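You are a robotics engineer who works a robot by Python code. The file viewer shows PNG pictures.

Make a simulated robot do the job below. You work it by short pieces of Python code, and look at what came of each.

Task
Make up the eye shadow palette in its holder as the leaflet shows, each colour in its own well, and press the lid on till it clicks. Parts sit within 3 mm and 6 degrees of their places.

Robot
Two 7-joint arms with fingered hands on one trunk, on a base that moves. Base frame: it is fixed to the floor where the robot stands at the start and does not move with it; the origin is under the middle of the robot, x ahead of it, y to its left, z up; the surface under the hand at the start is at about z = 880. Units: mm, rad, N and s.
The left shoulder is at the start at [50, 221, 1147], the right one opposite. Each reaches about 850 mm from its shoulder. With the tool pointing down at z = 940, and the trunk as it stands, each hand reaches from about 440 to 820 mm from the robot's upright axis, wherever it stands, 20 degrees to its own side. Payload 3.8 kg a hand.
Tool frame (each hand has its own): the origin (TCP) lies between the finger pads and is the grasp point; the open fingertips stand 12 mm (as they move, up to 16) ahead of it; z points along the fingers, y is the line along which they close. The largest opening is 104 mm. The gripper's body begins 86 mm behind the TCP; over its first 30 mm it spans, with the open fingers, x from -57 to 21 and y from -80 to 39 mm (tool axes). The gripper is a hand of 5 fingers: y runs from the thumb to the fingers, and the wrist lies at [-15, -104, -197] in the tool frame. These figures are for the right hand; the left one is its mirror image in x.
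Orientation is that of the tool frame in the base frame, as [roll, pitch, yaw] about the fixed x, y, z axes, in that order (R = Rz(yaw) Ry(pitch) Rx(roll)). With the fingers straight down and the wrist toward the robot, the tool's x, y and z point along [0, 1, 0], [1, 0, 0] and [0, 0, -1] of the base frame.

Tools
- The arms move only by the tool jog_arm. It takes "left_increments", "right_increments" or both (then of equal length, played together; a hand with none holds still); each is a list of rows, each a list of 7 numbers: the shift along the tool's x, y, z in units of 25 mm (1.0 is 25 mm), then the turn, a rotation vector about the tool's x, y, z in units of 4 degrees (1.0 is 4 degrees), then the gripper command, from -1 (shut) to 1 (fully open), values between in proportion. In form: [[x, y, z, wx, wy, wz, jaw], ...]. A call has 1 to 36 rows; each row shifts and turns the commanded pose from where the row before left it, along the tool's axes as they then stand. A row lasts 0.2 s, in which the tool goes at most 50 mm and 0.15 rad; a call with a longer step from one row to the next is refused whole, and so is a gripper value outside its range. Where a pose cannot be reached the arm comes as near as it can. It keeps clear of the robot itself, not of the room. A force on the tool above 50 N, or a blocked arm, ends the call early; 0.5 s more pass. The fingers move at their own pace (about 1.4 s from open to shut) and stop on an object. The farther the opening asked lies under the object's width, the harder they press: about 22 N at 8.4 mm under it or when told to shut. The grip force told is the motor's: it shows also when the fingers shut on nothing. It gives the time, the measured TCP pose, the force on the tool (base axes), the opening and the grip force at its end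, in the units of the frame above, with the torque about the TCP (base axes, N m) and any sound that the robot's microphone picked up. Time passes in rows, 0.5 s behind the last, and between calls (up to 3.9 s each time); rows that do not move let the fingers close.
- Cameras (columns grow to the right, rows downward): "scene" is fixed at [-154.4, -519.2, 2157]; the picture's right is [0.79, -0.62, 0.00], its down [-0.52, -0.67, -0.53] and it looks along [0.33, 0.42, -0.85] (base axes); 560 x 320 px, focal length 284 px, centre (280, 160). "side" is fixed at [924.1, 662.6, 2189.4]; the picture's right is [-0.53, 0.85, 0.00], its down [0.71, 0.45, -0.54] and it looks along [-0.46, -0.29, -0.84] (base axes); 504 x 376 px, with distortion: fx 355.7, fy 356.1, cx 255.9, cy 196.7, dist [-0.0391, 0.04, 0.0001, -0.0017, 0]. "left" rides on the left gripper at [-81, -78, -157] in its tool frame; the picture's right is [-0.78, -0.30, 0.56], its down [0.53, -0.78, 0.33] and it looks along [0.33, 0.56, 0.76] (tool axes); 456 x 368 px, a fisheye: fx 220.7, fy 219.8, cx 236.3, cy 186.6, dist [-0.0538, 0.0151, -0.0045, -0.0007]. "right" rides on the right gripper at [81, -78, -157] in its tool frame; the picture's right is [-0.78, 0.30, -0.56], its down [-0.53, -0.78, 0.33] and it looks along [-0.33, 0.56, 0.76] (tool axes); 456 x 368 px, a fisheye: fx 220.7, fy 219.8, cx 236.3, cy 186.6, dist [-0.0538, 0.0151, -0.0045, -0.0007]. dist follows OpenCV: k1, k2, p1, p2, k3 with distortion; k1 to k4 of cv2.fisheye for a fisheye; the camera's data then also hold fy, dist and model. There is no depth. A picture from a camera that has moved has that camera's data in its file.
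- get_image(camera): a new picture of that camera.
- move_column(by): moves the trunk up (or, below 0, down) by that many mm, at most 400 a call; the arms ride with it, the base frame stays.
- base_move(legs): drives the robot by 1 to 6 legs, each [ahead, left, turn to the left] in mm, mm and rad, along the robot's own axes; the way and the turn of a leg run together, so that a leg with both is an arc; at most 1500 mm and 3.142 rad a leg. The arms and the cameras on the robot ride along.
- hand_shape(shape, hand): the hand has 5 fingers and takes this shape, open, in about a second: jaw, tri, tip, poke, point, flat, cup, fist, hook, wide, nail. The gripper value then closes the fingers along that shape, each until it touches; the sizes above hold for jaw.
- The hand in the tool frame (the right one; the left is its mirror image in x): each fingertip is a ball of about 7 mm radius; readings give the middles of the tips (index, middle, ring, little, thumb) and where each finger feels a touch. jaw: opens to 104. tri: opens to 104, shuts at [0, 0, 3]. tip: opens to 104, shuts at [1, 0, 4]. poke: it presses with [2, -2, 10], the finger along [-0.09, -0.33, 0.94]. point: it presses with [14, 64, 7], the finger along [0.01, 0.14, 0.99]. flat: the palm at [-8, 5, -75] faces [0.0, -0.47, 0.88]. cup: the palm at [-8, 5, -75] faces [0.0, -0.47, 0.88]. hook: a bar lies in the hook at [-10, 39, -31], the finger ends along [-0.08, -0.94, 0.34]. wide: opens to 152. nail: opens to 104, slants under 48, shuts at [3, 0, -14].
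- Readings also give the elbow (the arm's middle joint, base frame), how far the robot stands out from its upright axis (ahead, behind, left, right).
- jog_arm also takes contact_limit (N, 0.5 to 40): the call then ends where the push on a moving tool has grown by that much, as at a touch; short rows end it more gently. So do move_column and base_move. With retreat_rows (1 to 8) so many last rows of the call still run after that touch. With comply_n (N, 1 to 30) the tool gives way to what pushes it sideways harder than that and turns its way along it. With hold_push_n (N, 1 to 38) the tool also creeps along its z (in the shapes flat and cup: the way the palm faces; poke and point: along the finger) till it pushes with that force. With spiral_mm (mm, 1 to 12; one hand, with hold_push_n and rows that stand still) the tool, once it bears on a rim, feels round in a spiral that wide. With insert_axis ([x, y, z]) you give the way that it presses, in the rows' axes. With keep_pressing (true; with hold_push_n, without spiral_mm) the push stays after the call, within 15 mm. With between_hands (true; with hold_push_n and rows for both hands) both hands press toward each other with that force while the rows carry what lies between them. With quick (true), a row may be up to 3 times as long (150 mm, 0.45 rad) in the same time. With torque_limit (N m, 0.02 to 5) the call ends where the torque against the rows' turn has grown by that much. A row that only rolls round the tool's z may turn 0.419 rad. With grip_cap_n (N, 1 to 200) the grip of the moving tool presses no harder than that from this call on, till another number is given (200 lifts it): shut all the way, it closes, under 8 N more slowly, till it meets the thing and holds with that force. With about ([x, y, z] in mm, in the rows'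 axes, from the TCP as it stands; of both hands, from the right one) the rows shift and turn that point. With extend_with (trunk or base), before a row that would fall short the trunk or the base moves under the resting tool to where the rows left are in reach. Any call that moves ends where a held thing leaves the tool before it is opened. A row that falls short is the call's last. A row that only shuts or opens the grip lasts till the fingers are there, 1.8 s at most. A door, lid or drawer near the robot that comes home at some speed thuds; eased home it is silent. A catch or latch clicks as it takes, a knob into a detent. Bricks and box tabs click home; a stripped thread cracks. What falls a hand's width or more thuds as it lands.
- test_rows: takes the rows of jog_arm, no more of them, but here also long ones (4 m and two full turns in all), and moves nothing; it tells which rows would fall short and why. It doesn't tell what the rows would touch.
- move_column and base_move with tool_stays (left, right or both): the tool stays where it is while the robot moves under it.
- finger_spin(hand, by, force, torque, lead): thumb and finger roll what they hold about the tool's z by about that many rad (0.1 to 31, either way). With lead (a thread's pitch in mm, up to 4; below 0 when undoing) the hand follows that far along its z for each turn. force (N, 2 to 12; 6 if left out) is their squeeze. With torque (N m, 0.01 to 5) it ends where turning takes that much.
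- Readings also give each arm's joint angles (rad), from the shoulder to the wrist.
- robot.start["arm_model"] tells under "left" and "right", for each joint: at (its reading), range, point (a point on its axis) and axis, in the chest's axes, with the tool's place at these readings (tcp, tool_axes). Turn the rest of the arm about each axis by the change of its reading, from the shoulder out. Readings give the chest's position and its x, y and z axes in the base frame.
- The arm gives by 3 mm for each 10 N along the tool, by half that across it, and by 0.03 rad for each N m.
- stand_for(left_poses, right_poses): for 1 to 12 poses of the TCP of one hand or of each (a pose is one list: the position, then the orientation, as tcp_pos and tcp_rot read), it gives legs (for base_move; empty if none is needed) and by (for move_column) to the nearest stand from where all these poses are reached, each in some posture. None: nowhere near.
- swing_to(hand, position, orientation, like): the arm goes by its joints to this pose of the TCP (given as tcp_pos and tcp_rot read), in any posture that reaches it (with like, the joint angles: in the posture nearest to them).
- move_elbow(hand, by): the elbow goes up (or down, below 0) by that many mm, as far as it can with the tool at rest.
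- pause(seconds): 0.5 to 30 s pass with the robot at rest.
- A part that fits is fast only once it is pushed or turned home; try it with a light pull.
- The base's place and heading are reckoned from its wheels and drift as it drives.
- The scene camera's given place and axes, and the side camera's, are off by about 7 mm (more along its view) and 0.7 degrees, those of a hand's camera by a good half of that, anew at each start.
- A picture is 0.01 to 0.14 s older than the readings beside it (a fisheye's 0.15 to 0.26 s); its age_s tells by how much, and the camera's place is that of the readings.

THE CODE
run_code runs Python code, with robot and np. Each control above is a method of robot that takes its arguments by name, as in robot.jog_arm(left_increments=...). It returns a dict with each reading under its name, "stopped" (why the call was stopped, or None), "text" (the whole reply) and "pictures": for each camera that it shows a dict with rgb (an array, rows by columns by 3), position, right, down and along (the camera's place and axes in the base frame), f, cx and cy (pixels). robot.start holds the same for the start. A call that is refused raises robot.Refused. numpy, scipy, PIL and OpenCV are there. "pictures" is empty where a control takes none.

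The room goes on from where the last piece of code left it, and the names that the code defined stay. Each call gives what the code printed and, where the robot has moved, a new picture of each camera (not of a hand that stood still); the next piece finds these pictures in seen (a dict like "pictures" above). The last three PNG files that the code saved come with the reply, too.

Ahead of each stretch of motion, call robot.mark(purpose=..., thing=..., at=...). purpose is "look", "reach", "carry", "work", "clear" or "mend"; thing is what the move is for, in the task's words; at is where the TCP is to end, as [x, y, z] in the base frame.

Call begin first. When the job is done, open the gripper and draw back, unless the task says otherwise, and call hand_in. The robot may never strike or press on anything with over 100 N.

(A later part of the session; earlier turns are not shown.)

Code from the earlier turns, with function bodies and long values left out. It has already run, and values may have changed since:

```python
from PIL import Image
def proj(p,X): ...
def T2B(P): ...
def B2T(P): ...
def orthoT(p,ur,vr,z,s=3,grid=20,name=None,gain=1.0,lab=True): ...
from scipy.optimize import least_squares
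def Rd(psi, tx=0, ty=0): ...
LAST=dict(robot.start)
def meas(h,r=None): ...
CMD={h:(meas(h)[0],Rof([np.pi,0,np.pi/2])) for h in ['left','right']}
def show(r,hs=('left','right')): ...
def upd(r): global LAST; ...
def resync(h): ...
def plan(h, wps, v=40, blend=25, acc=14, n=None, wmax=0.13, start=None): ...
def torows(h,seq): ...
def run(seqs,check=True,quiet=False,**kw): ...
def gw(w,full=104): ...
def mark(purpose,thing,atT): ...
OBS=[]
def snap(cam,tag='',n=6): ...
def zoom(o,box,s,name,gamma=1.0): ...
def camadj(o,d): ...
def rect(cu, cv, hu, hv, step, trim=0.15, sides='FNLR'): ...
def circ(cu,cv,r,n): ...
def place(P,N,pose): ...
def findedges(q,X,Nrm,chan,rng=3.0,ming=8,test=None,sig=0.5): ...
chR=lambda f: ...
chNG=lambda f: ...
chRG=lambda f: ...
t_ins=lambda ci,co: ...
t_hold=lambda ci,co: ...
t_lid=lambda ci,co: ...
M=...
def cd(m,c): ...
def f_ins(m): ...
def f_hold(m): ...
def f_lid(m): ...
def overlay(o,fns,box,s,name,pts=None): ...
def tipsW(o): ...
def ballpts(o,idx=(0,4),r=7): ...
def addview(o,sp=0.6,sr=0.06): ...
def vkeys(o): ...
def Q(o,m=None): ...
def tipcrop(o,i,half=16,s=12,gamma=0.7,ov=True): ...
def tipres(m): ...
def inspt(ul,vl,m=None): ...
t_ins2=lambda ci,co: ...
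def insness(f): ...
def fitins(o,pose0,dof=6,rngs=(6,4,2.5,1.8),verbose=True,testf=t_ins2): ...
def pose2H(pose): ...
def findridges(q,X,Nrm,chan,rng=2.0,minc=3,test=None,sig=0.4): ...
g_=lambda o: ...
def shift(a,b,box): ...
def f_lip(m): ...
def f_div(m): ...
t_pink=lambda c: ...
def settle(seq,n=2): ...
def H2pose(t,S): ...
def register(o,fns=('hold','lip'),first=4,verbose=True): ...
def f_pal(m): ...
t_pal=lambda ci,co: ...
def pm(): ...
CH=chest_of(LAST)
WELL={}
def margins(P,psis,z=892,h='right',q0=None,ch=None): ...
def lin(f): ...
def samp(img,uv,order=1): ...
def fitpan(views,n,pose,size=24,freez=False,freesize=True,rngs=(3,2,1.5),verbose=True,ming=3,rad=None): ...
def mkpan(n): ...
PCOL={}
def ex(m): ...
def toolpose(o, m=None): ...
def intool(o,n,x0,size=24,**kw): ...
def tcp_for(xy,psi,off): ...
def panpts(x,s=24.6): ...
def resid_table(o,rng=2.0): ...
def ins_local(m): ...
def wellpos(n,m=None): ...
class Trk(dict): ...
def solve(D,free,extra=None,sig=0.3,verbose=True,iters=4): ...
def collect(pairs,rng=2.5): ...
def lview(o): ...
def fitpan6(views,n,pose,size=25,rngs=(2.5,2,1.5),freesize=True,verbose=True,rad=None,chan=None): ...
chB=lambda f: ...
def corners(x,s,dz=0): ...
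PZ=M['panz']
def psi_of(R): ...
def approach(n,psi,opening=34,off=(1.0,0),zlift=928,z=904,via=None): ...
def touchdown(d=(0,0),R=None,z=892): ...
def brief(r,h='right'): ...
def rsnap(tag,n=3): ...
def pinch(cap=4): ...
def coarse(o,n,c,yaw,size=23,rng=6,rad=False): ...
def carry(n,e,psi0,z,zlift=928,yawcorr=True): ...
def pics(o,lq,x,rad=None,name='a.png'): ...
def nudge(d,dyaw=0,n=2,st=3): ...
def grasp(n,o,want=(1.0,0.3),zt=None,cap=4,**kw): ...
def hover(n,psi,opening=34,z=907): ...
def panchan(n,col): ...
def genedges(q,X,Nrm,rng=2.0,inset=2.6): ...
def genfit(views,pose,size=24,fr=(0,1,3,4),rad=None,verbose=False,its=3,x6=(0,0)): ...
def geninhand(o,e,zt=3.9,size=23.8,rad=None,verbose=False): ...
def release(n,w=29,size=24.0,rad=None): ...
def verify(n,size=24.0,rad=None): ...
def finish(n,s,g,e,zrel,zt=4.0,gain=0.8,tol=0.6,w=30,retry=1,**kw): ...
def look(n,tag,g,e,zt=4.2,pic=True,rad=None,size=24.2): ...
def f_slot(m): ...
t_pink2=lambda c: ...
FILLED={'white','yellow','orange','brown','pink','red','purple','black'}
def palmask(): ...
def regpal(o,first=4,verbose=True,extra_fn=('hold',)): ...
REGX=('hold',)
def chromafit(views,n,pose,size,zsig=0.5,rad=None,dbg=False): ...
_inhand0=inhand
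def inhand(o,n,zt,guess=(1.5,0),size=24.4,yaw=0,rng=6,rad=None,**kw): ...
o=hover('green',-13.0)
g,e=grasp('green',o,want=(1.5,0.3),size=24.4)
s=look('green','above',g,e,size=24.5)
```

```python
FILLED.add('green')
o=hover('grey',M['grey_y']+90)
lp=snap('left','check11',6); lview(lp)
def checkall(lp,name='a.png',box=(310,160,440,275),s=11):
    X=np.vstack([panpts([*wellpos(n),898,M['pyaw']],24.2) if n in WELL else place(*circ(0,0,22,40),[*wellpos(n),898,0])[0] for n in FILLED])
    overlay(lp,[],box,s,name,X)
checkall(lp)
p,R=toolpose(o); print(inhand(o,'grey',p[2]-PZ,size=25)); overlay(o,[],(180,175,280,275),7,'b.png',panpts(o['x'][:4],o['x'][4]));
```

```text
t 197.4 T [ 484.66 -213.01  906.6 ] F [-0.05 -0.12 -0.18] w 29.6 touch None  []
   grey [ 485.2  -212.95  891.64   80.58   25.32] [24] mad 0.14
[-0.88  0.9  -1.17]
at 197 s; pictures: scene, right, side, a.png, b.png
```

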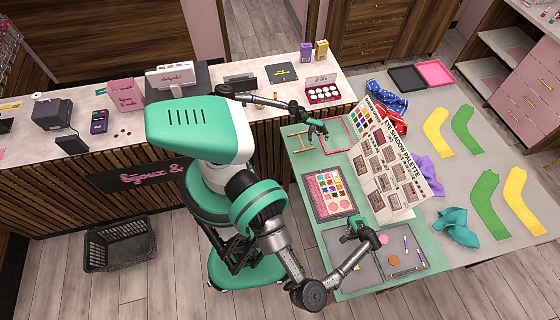

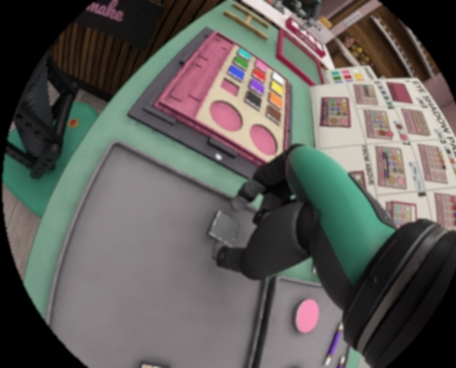

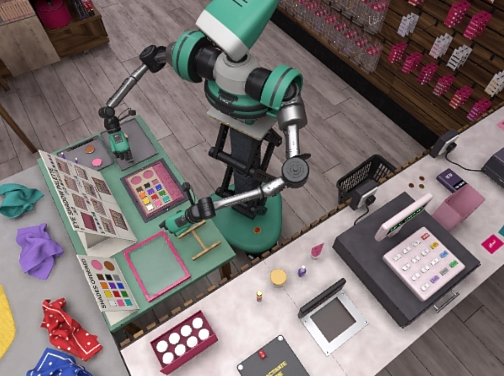

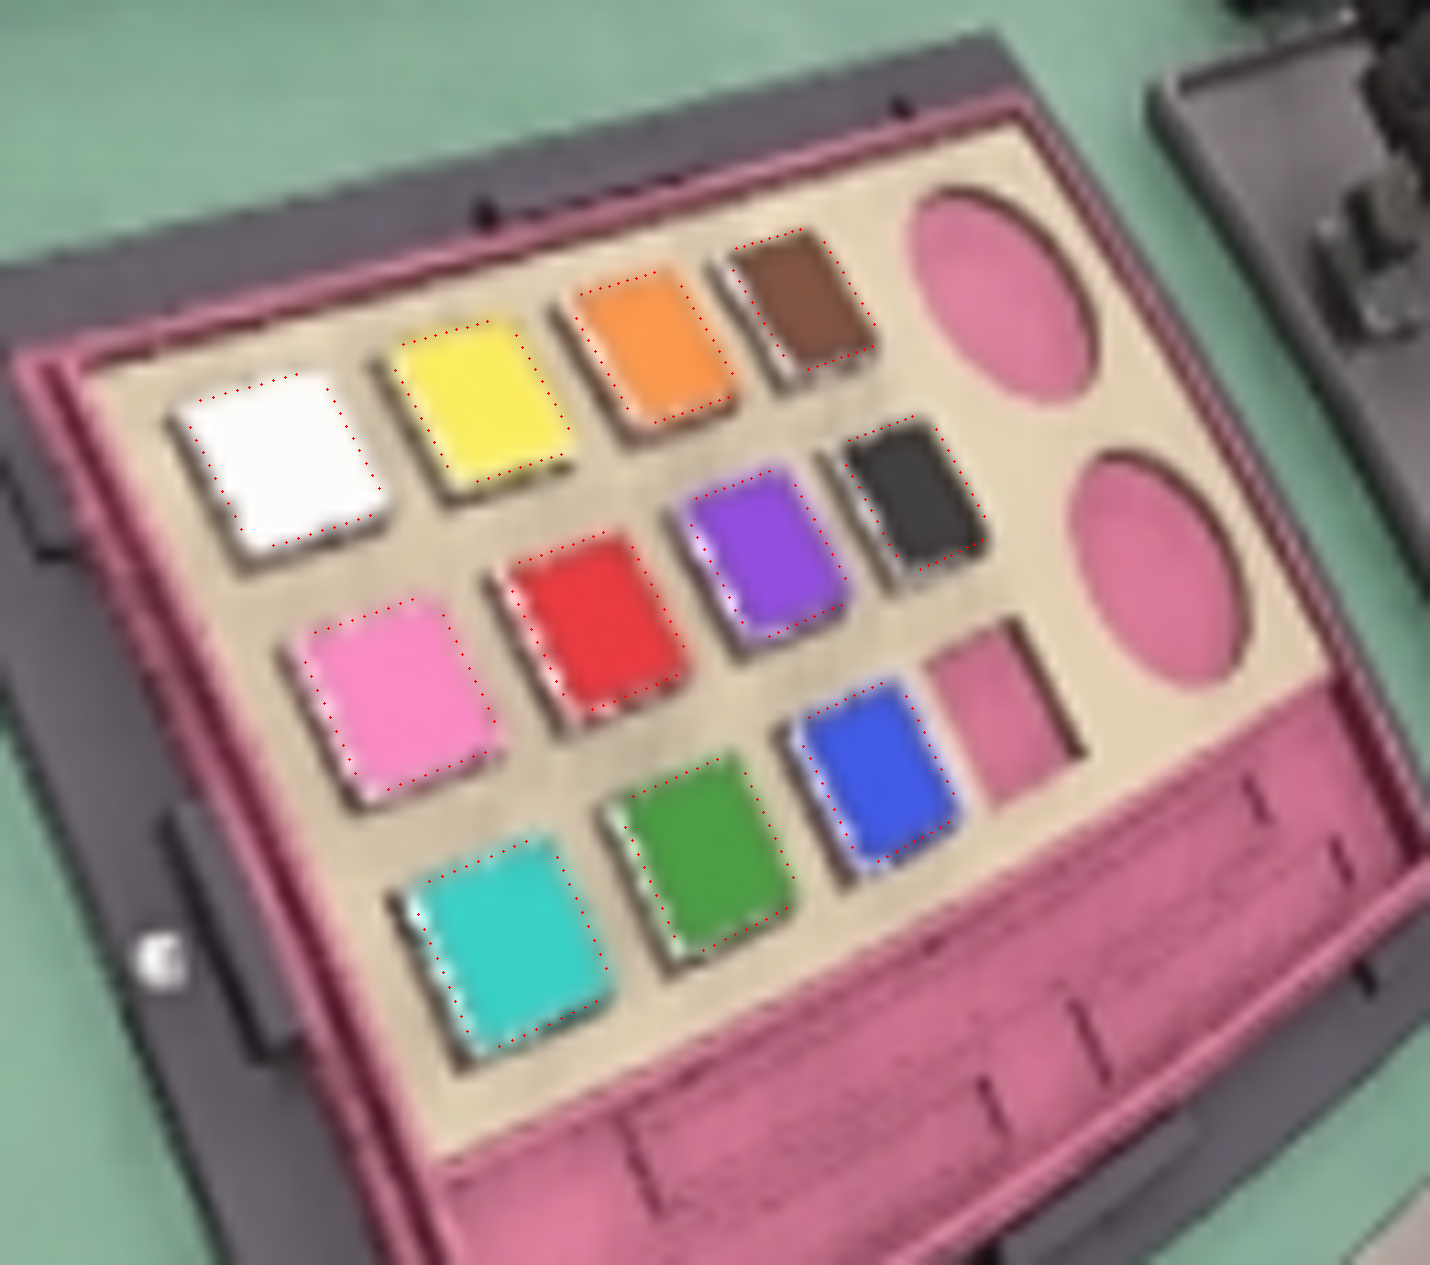

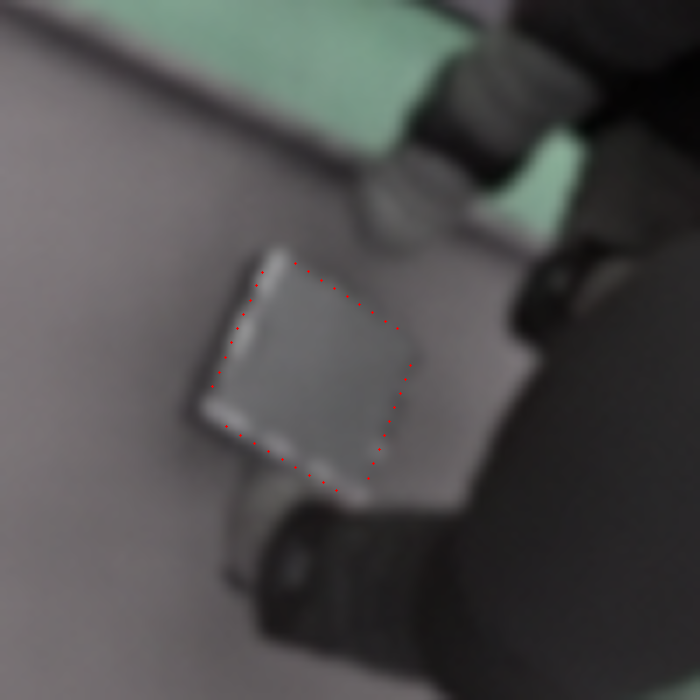

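```python
def ridgefit(o,e0,zt=4.2,hs=13.0,thumb=True):
    p,R=toolpose(o); q=Q(o); x=np.array(e0[:3],float)
    def mod(x):
        t=np.linspace(-10,10,14); t2=np.linspace(3.5 if thumb else -9,11,8)
        P=np.r_[np.c_[np.full(14,hs),t],np.c_[t2,np.full(8,-hs)]]; N=np.r_[np.tile([1.,0],(14,1)),np.tile([0,-1.],(8,1))]
        a=-np.radians(x[2]); S=np.array([[np.cos(a),-np.sin(a)],[np.sin(a),np.cos(a)]])
        return p+np.c_[P@S.T+x[:2],np.full(len(P),zt)]@R.T,np.c_[N@S.T,np.zeros(len(P))]@R.T
    for rng in (2.5,1.5,1.5):
        X,N=mod(x); E,n,ok=findridges(q,X,N,lambda f:f.min(-1),rng,minc=1.0)
        s=least_squares(lambda y:np.r_[np.sum((proj(q,mod(y)[0][ok])-E[ok])*n[ok],1),0.01*(y-x)],x,loss='soft_l1',f_scale=0.3); x=s.x
    return x,ok.sum()
for n in ['blue','teal','green','red','purple','orange','pink']:
    for o_ in OBS:
        if o_['cam']=='right' and o_['tag'] in('grip_'+n,'above_'+n):
            ec=inhand(o_,n,4.2,rng=3); er,k=ridgefit(o_,ec); print(o_['tag'],ec,'ridge-chroma',er-ec,k)
```

```text
grip_blue [ 0.17  0.54 -0.13] ridge-chroma [-0.97  0.81 -0.64] 22
above_blue [-0.32  0.9   0.24] ridge-chroma [-0.43  1.11  0.31] 22
grip_teal [1.72 0.46 0.12] ridge-chroma [-0.85  0.88  0.39] 22
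above_teal [ 1.33 -0.15  1.01] ridge-chroma [-0.2   0.94 -0.29] 22
grip_green [ 1.01 -0.26  0.59] ridge-chroma [-0.81  0.77 -0.26] 22
above_green [ 0.48  0.19 -1.04] ridge-chroma [-0.18  0.58 -0.11] 22
grip_red [ 1.92 -0.37  0.79] ridge-chroma [-0.73  0.74 -0.12] 22
above_red [ 2.52 -0.45 -0.25] ridge-chroma [-0.78  0.55 -0.16] 22
grip_purple [ 2.29 -0.86 -0.28] ridge-chroma [-0.85  0.81  0.13] 22
above_purple [ 1.95 -0.54 -0.61] ridge-chroma [-0.34  0.92  0.28] 22
grip_orange [ 3.21  0.16 -0.3 ] ridge-chroma [-0.87  0.7  -0.14] 22
above_orange [3.06 0.29 0.12] ridge-chroma [-0.84  0.74 -1.11] 22
grip_pink [ 2.43  0.78 -0.06] ridge-chroma [-0.84  0.97  0.82] 22
above_pink [ 2.73  0.62 -0.3 ] ridge-chroma [-0.77  0.74 -1.14] 22
at 197 s; pictures: none, as the robot has not moved
```

```python
RO=np.array([0.85,-0.8,0])
_inhand1=inhand
def inhand(o,n,zt,guess=(1.5,0),size=24.4,yaw=0,rng=6,rad=None,**kw):
    if n!='grey': return _inhand1(o,n,zt,guess,size,yaw,rng,rad,**kw)
    e0=_inhand0(o,n,zt,guess,25.3,yaw,rng,verbose=False) if 'hover' in o['tag'] else np.array([guess[0],guess[1],yaw])
    e,k=ridgefit(o,e0-RO,zt,thumb='hover' not in o['tag']); e=e+RO; p,R=toolpose(o)
    o['x']=np.r_[B2T(p+R@[e[0],e[1],zt]),psi_of(R)+e[2],24.4]; return e
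_look0=look
def look(n,tag,g,e,zt=4.2,pic=True,rad=None,size=24.2):
    if n!='grey': return _look0(n,tag,g,e,zt,pic,rad,size)
    o=rsnap(tag+'_'+n); regpal(o,4,False,REGX); p,R=toolpose(o); w=wellpos(n); lq=snap('left',tag+'_'+n,3); lview(lq); yaw=lambda a:(a-M['pyaw']+45)%90-45
    pred=B2T(p+R@np.array([e[0],e[1],zt])); e2=inhand(o,n,zt,e[:2],yaw=e[2]); x=o['x']
    res=dict(o=o,lq=lq,pred=pred[:2]-w,yaw=yaw(psi_of(R)+e[2]),z=p[2],cs=x[:2]-w,csyaw=yaw(x[3]))
    print('tool',B2T(p),'pred',res['pred'],'%.2f'%res['yaw'],'ridge',res['cs'],'%.2f'%res['csyaw']); pics(o,lq,x); return res
g,e=grasp('grey',o,want=(1.5,0.3))
carry('grey',e,90,913.8)
s=look('grey','above',g,e)
x=finish('grey',s,g,e,910.4,gain=0.75,retry=1)
```

```text
seen at [-1.49  1.52 -1.52]
t 199.0 T [ 487.02 -212.18  897.1 ] F [-0.1  -0.26  0.1 ] w 31.4 touch None STOP []
t 200.1 T [ 486.67 -212.12  897.3 ] F [0.16 0.28 0.12] w 21.1 touch [[0.2, 11.8, 4.1], None, None, None, [0.9, -13.7, 3.9]]  []
in hand [ 2.41 -1.59  0.71]
t 203.3 T [445.88 -25.55 913.9 ] F [ 0.02 -0.14 -0.42] w 19.1 touch [[0.1, 11.9, 4.2], None, None, None, [-0.3, -14.7, 3.8]]  []
tool [446.58 -25.91 912.7 ] pred [-0.85 -0.23] -0.20 ridge [-0.37  0.65] -1.32
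t 204.2 T [446.4  -24.99 912.1 ] F [-0.27 -0.22 -0.35] w 19.1 touch [[-0.3, 12.4, 5.0], None, None, None, [0.2, -14.3, 3.6]]  []
tool [447.05 -25.85 910.73] pred [-0.36 -0.19] 0.58 ridge [0.05 0.55] -0.62
estimate [-0.03  0.4 ] yaw -0.3
t 205.8 T [446.69 -24.64 911.  ] F [-0.1  -0.04  0.1 ] w 30.6 touch [[3.3, 25.6, 13.5], None, None, None, None]  []
grey gen: off [ 0.25 -0.49] z 898.9 yaw -2.7 tilt [-4.68 -1.6 ] size 23.3
at 206 s; pictures: scene, right, side, b.png, a.png
```

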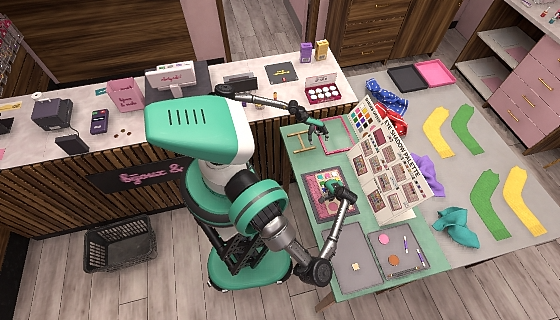

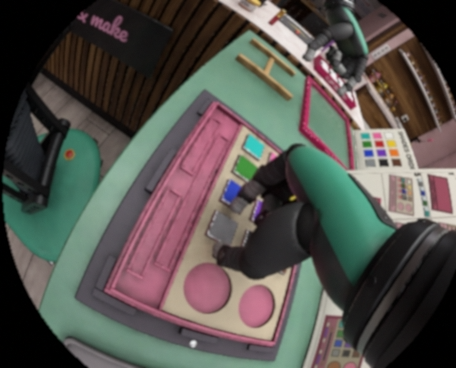

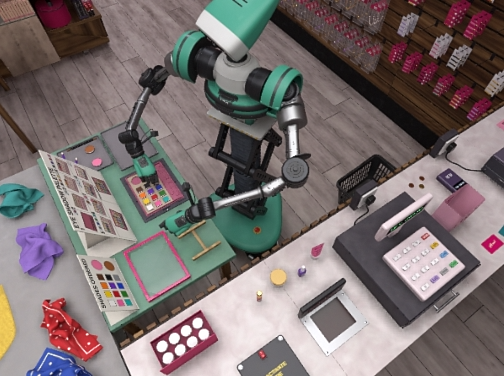

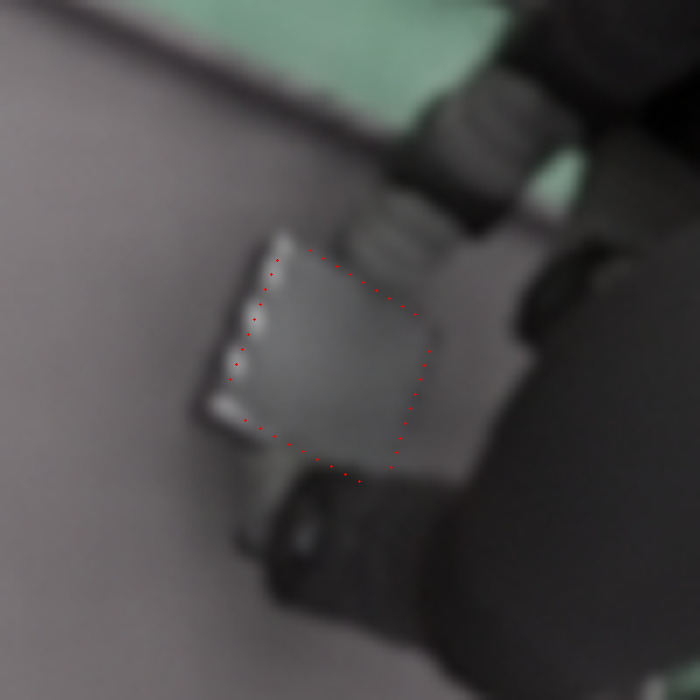

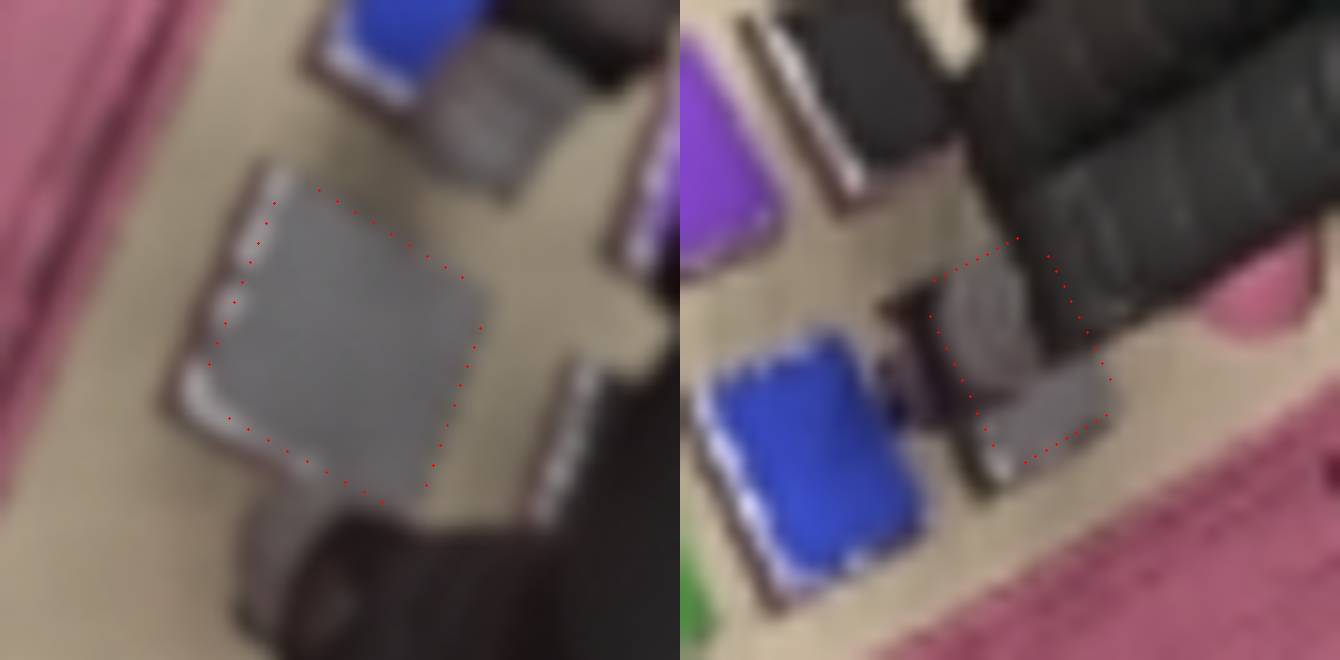

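```python
import inspect
print([(o['id'],o['cam'],o['tag']) for o in OBS if o['cam']=='right' and ('hover' in o['tag'] or 'start' in o['tag'])])
sd=snap('side','s206',8); sc=snap('scene','s206',8)
zoom(sd,(0,0,504,376),2,'a.png'); zoom(sc,(0,0,560,320),2,'b.png')
```

```text
[(1, 'right', 'start'), (5, 'right', 'start2'), (19, 'right', 'hoverwhite'), (30, 'right', 'hover_orange'), (38, 'right', 'hover_brown'), (50, 'right', 'hover_yellow'), (58, 'right', 'hover_pink'), (70, 'right', 'hover_purple'), (78, 'right', 'hover_red'), (88, 'right', 'hover_black'), (97, 'right', 'hover_teal'), (105, 'right', 'hover_blue'), (115, 'right', 'hover_green'), (123, 'right', 'hover_grey')]
at 206 s; pictures: a.png, b.png
```

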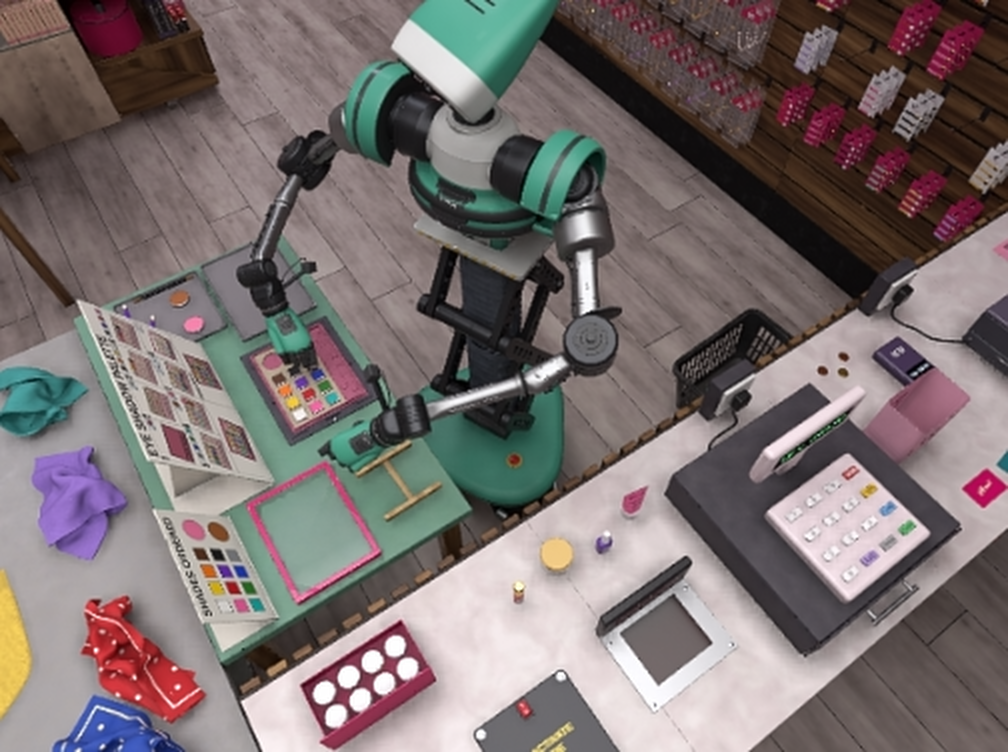

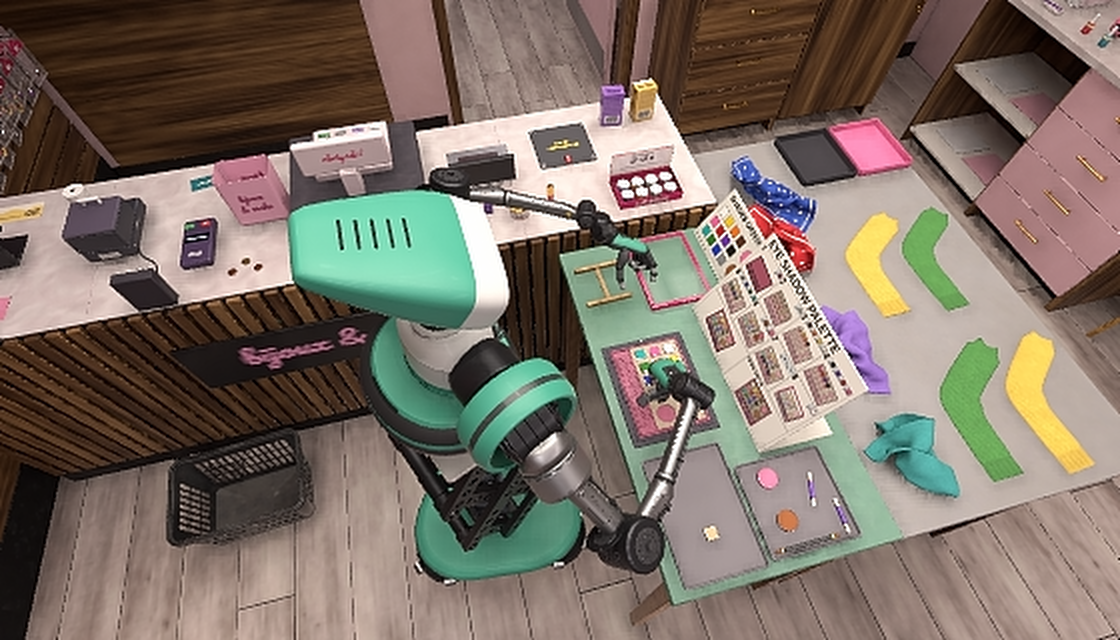

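```python
ims=[]
for i in (5,105,115):
    ims.append(orthoT(Q(OBS[i]),(545,790),(-470,-220),891.6,s=2.6,grid=20))
Image.fromarray(np.hstack(ims)).save('a.png')
zoom(OBS[5],(0,0,456,368),2,'b.png')
print(B2T(OBS[5]['position']),B2T(OBS[105]['position']),B2T(OBS[115]['position']))
```

```text
[ 420.05 -243.94 1366.7 ] [ 433.94 -323.42 1063.  ] [ 435.18 -334.36 1063.  ]
at 206 s; pictures: a.png, b.png
```

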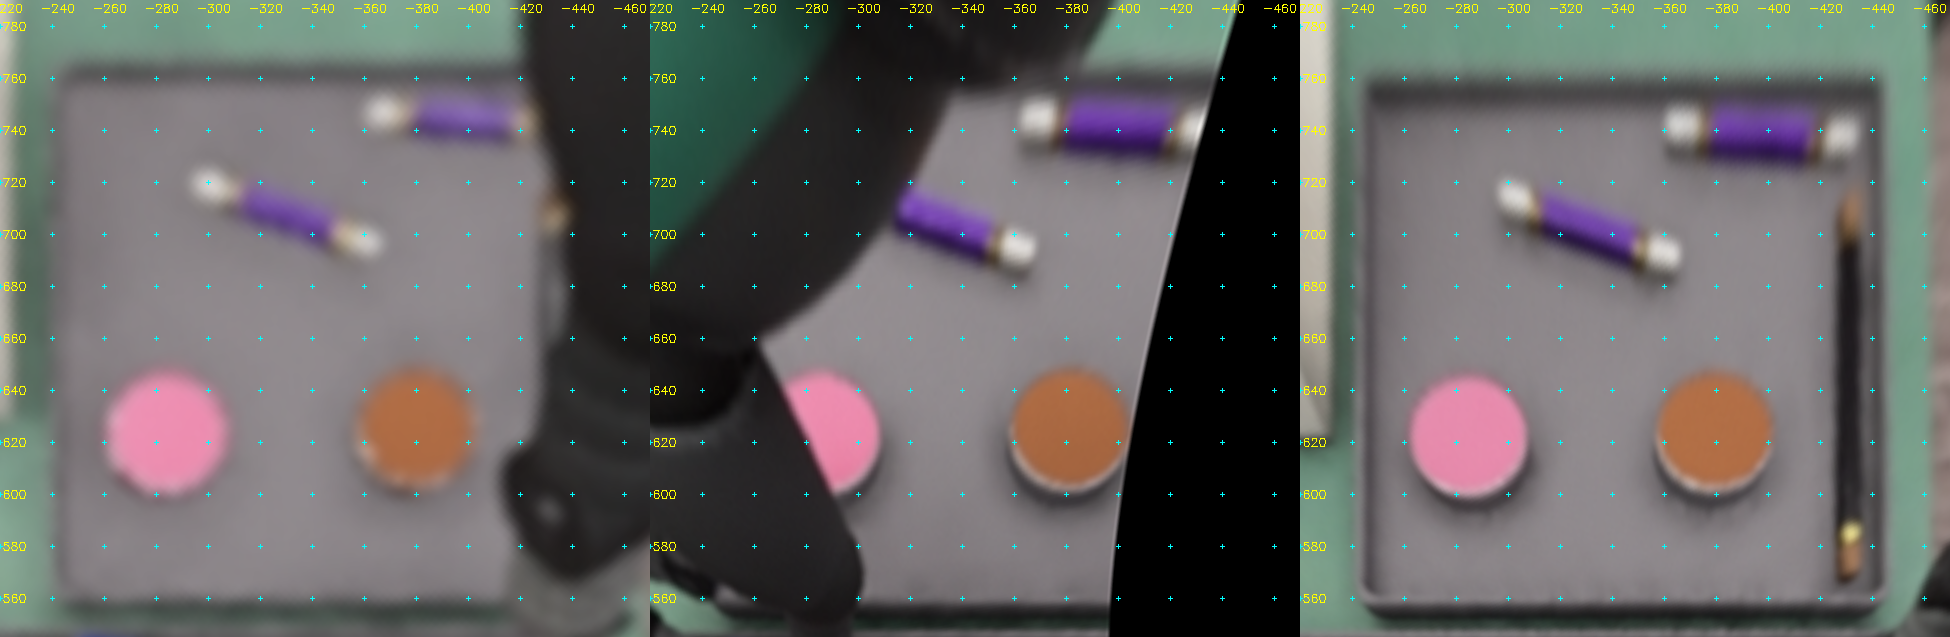

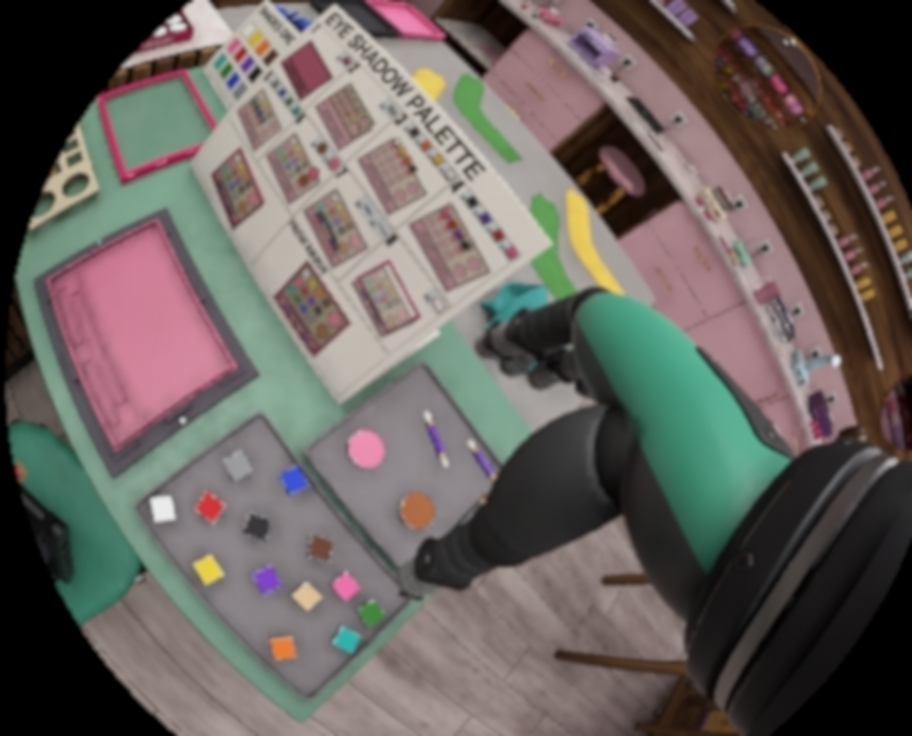

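```python
FILLED.add('grey')
for n,c in (('rpink',(623,-284)),('rbrown',(624,-380))):
    o=OBS[115]; PCOL[n]=samp(o['f32'],proj(Q(o),T2B([*c,891.6]))[None])[0]
    x=chromafit([OBS[5],OBS[115]],n,[*c,891.6,0],44,zsig=1.5,rad=True); print(n,PCOL[n],x)
    x=chromafit([OBS[5]],n,[*c,891.6,0],44,zsig=0.1,rad=True); print(n,x)
    M[n+'_u'],M[n+'_v']=x[0]-0.8,x[1]
for P in ((623,-284),(624,-380),(706,-329),(742,-398),(640,-432)):
    ps=np.arange(-90,91,15); print(P,dict(zip(ps.tolist(),np.round(margins(P,ps,z=896),2).tolist())))
for P in ((512,-83),(454,-83),(409,-5),(391,48),(391,-58)):
    ps=np.arange(-90,91,15); print(P,dict(zip(ps.tolist(),np.round(margins(P,ps,z=900),2).tolist())))
print(CH); print(LAST['chest'] if 'chest' in LAST else [k for k in LAST])
```

```text
rpink [231.15 139.84 172.84] [ 624.2  -284.14  890.16    0.     43.49]
rpink [ 623.81 -284.15  891.6     0.     43.26]
rbrown [177.67 111.09  69.86] [ 625.54 -379.73  890.48    0.     43.92]
rbrown [ 625.29 -380.03  891.6     0.     43.65]
(623, -284) {-90: 0.22, -75: 0.31, -60: 0.43, -45: 0.57, -30: 0.71, -15: 0.83, 0: 0.9, 15: 0.92, 30: 0.88, 45: 0.81, 60: 0.71, 75: 0.59, 90: 0.47}
(624, -380) {-90: 0.33, -75: 0.44, -60: 0.57, -45: 0.7, -30: 0.82, -15: 0.9, 0: 0.93, 15: 0.9, 30: 0.84, 45: 0.75, 60: 0.63, 75: 0.26, 90: -0.09}
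(706, -329) {-90: 0.12, -75: 0.59, -60: 0.66, -45: 0.77, -30: 0.89, -15: 0.98, 0: 1.04, 15: 0.94, 30: 0.75, 45: 0.37, 60: -0.12, 75: -0.22, 90: -0.3}
(742, -398) {-90: -0.15, -75: -0.07, -60: 0.16, -45: 0.57, -30: 0.66, -15: 0.63, 0: 0.48, 15: -0.06, 30: -0.16, 45: -0.27, 60: -0.37, 75: -0.46, 90: -0.53}
(640, -432) {-90: 0.45, -75: 0.55, -60: 0.67, -45: 0.79, -30: 0.9, -15: 0.96, 0: 0.97, 15: 0.92, 30: 0.84, 45: 0.56, 60: -0.07, 75: -0.18, 90: -0.27}
(512, -83) {-90: 0.05, -75: 0.1, -60: 0.15, -45: 0.23, -30: 0.36, -15: 0.52, 0: 0.5, 15: 0.5, 30: 0.53, 45: 0.59, 60: 0.68, 75: 0.75, 90: 0.66}
(454, -83) {-90: 0.01, -75: 0.09, -60: 0.16, -45: 0.23, -30: 0.34, -15: 0.35, 0: 0.32, 15: 0.31, 30: 0.34, 45: 0.39, 60: 0.47, 75: 0.56, 90: 0.66}
(409, -5) {-90: -0.06, -75: 0.0, -60: 0.1, -45: 0.18, -30: 0.26, -15: 0.37, 0: 0.33, 15: 0.29, 30: 0.29, 45: 0.32, 60: 0.37, 75: 0.45, 90: 0.54}
(391, 48) {-90: -0.16, -75: -0.01, -60: 0.04, -45: 0.14, -30: 0.22, -15: 0.31, 0: 0.41, 15: 0.36, 30: 0.34, 45: 0.35, 60: 0.39, 75: 0.46, 90: 0.54}
(391, -58) {-90: -0.01, -75: 0.04, -60: 0.14, -45: 0.23, -30: 0.3, -15: 0.24, 0: 0.19, 15: 0.17, 30: 0.18, 45: 0.22, 60: 0.28, 75: 0.36, 90: 0.44}
(array([ -24.9,    0.2, 1305.7]), array([[ 1.  ,  0.  ,  0.02],
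       [ 0.  ,  1.  , -0.  ],
       [-0.02,  0.  ,  1.  ]]))
['stopped', 'text', 'time', 'left_tcp_pos', 'left_tcp_rot', 'left_ft_force', 'left_moment', 'left_gripper_width', 'left_grip_force', 'left_shape', 'left_fingertips', 'left_joint angles', 'left_elbow', 'right_tcp_pos', 'right_tcp_rot', 'right_ft_force', 'right_moment', 'right_gripper_width', 'right_grip_force', 'right_shape', 'right_fingertips', 'right_joint angles', 'right_elbow', 'trunk travel left (down, up)', 'robot x, y, heading', 'stands out', 'chest position', 'chest axes', 'pictures', 'arm_model', "left joints allow a turn about the tool's z of", 'left_mean force', 'left_touch', 'right_mean force', 'stopped in row 5 (left hand)', "right joints allow a turn about the tool's z of", 'right_touch', 'stopped in row 7 (right hand)', 'stopped in row 5 (right hand)', 'stopped in row 6 (right hand)']
at 206 s; pictures: none, as the robot has not moved
```

```python
HB=np.array([[x,y,z] for x in (-58,24) for y in np.linspace(-68,65,6) for z in (10,-129)]+[[81+a,-78+b,-157] for a in(-25,25) for b in(-25,25)],float)
def leafclear(seq,h='right'):
    best=1e9
    for p,R,g in seq:
        X=B2T(p+(HB*([1,1,1] if h=='right' else [-1,1,1]))@R.T); d=np.maximum(np.maximum(620+(X[:,2]-880)*0.5-X[:,0],-232-X[:,1]),X[:,1]-195); best=min(best,d.min())
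    return best
def hover2(n,label,psi,opening,via=None,off=(1.0,0),z=907,zlift=928,dry=False):
    c=B2T(CMD['right'][0]); t=tcp_for((M[n+'_u'],M[n+'_v']),psi,off); d=(np.array(via[:2]) if via else t)-c[:2]; d/=np.linalg.norm(d)
    wps=[([*(c[:2]+2*d),zlift-4],None,None)]+([([via[0],via[1],zlift+2],Rd(via[2]),gw(opening))] if via else [])+[([*t,zlift],Rd(psi),gw(opening)),([*t,z],None,None)]
    seq=settle(plan('right',wps,v=42,acc=10,blend=22),3); print(len(seq),'rows; leaflet clearance',leafclear(seq))
    if dry: return seq
    mark('reach',label,[M[n+'_u'],M[n+'_v'],896])
    r=run({'right':seq},quiet=True); brief(r); return rsnap('hover_'+n)
seq=hover2('rpink','round pink pan',8,56,via=(556,-250,22),dry=True)
if leafclear(seq)>8:
    o=hover2('rpink','round pink pan',8,56,via=(556,-250,22))
    p,R=toolpose(o); e=inhand(o,'rpink',p[2]-PZ,size=43.6,rad=True); print(e,o['x'])
    overlay(o,[],(150,130,320,300),5,'a.png',place(*circ(0,0,o['x'][4]/2,36),o['x'][:4])[0])
    lp=snap('left','all12',6); lview(lp); checkall(lp,'b.png')
```

```text
19 rows; leaflet clearance 2.615035533729042
at 206 s; pictures: none, as the robot has not moved
```

```python
for via in ((540,-265,15),(545,-275,10),(535,-250,15)):
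    seq=hover2('rpink','round pink pan',3,56,via=via,dry=True)
via=(540,-265,15); seq=hover2('rpink','round pink pan',3,56,via=via,dry=True)
if leafclear(seq)>8:
    o=hover2('rpink','round pink pan',3,56,via=via)
    p,R=toolpose(o); e=inhand(o,'rpink',p[2]-PZ,size=43.6,rad=True); print(e,o['x'])
    overlay(o,[],(150,130,320,300),5,'a.png',place(*circ(0,0,o['x'][4]/2,36),o['x'][:4])[0])
    lp=snap('left','all12',6); lview(lp); checkall(lp,'b.png')
```

```text
21 rows; leaflet clearance 8.60649620110749
21 rows; leaflet clearance 15.185527686124175
21 rows; leaflet clearance 2.709799277293371
21 rows; leaflet clearance 8.60649620110749
21 rows; leaflet clearance 8.60649620110749
t 210.0 T [ 621.97 -285.93  905.4 ] F [ 0.07 -0.09 -0.03] w 55.7 touch None  []
[1.31 2.41 0.  ] [ 623.61 -285.05  891.64    2.62   44.05]
at 210 s; pictures: scene, right, side, a.png, b.png
```

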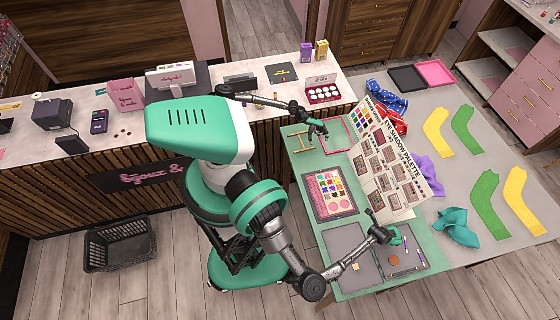

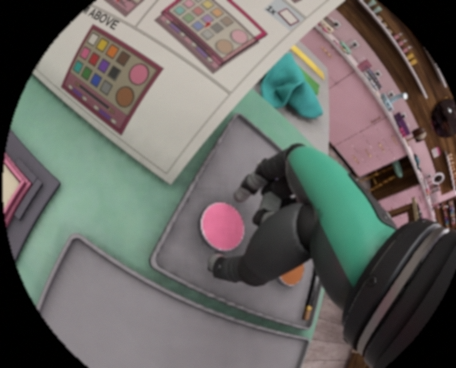

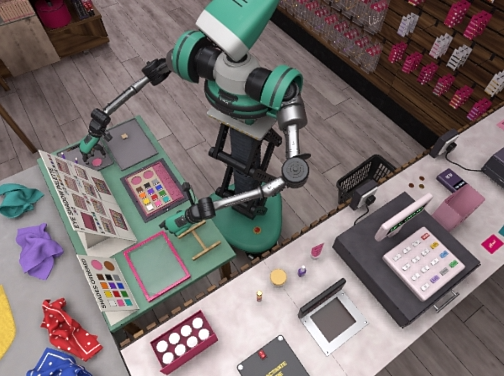

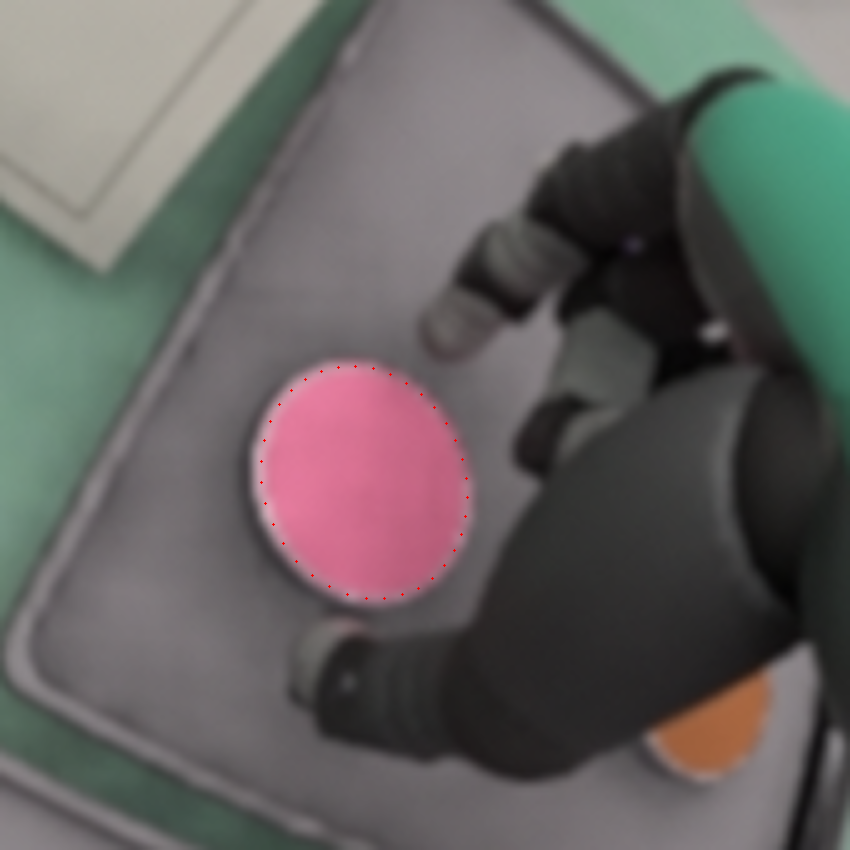

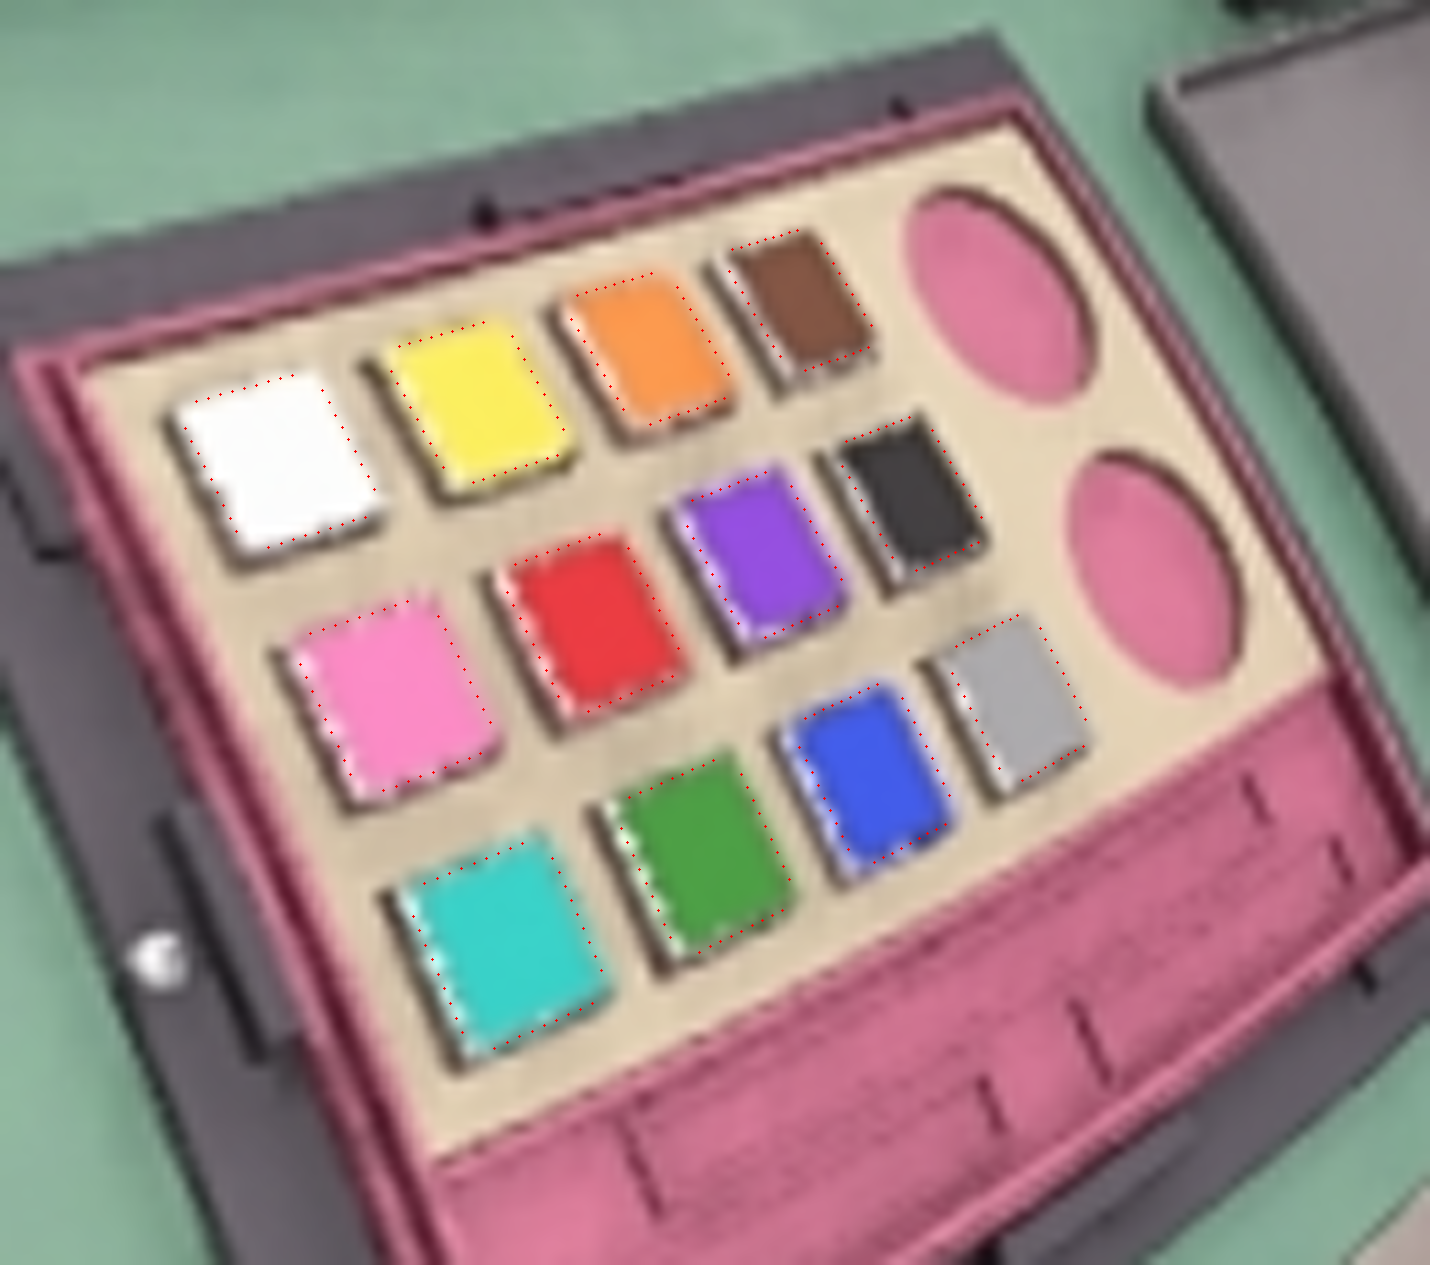

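```python
print(LAST['right_fingertips']); p,R=meas('right'); print((np.array(LAST['right_fingertips'])-p)@R)
for i in (124,125,116): print(OBS[i]['tag'],OBS[i]['cam'], ((OBS[i]['tips']-OBS[i]['tcp'][0])@OBS[i]['tcp'][1])[[0,4]] if 'tips' in OBS[i] else None)
o2=snap('right','leaf',10); zoom(o2,(30,0,320,150),6,'a.png')
```

```text
[[0.7, 33.5, 3.9], [-9.2, -4.7, -47.1], [-24.8, -6.7, -55.4], [-35.4, -8.1, -61.5], [-0.2, -35.4, 2.9]]
[[ 342.58 -624.03  899.68]
 [ 303.25 -619.61  950.58]
 [ 295.69 -633.46  958.79]
 [ 290.52 -642.85  964.83]
 [ 278.06 -599.84  900.59]]
check11 left [[ 414.81 -504.88  908.86]
 [ 352.68 -476.34  953.79]]
grip_grey right [[524.83 142.46 892.83]
 [504.9  111.4  893.71]]
grip_green right [[ 331.69 -578.76  896.23]
 [ 300.29 -557.51  896.81]]
at 210 s; pictures: a.png
```

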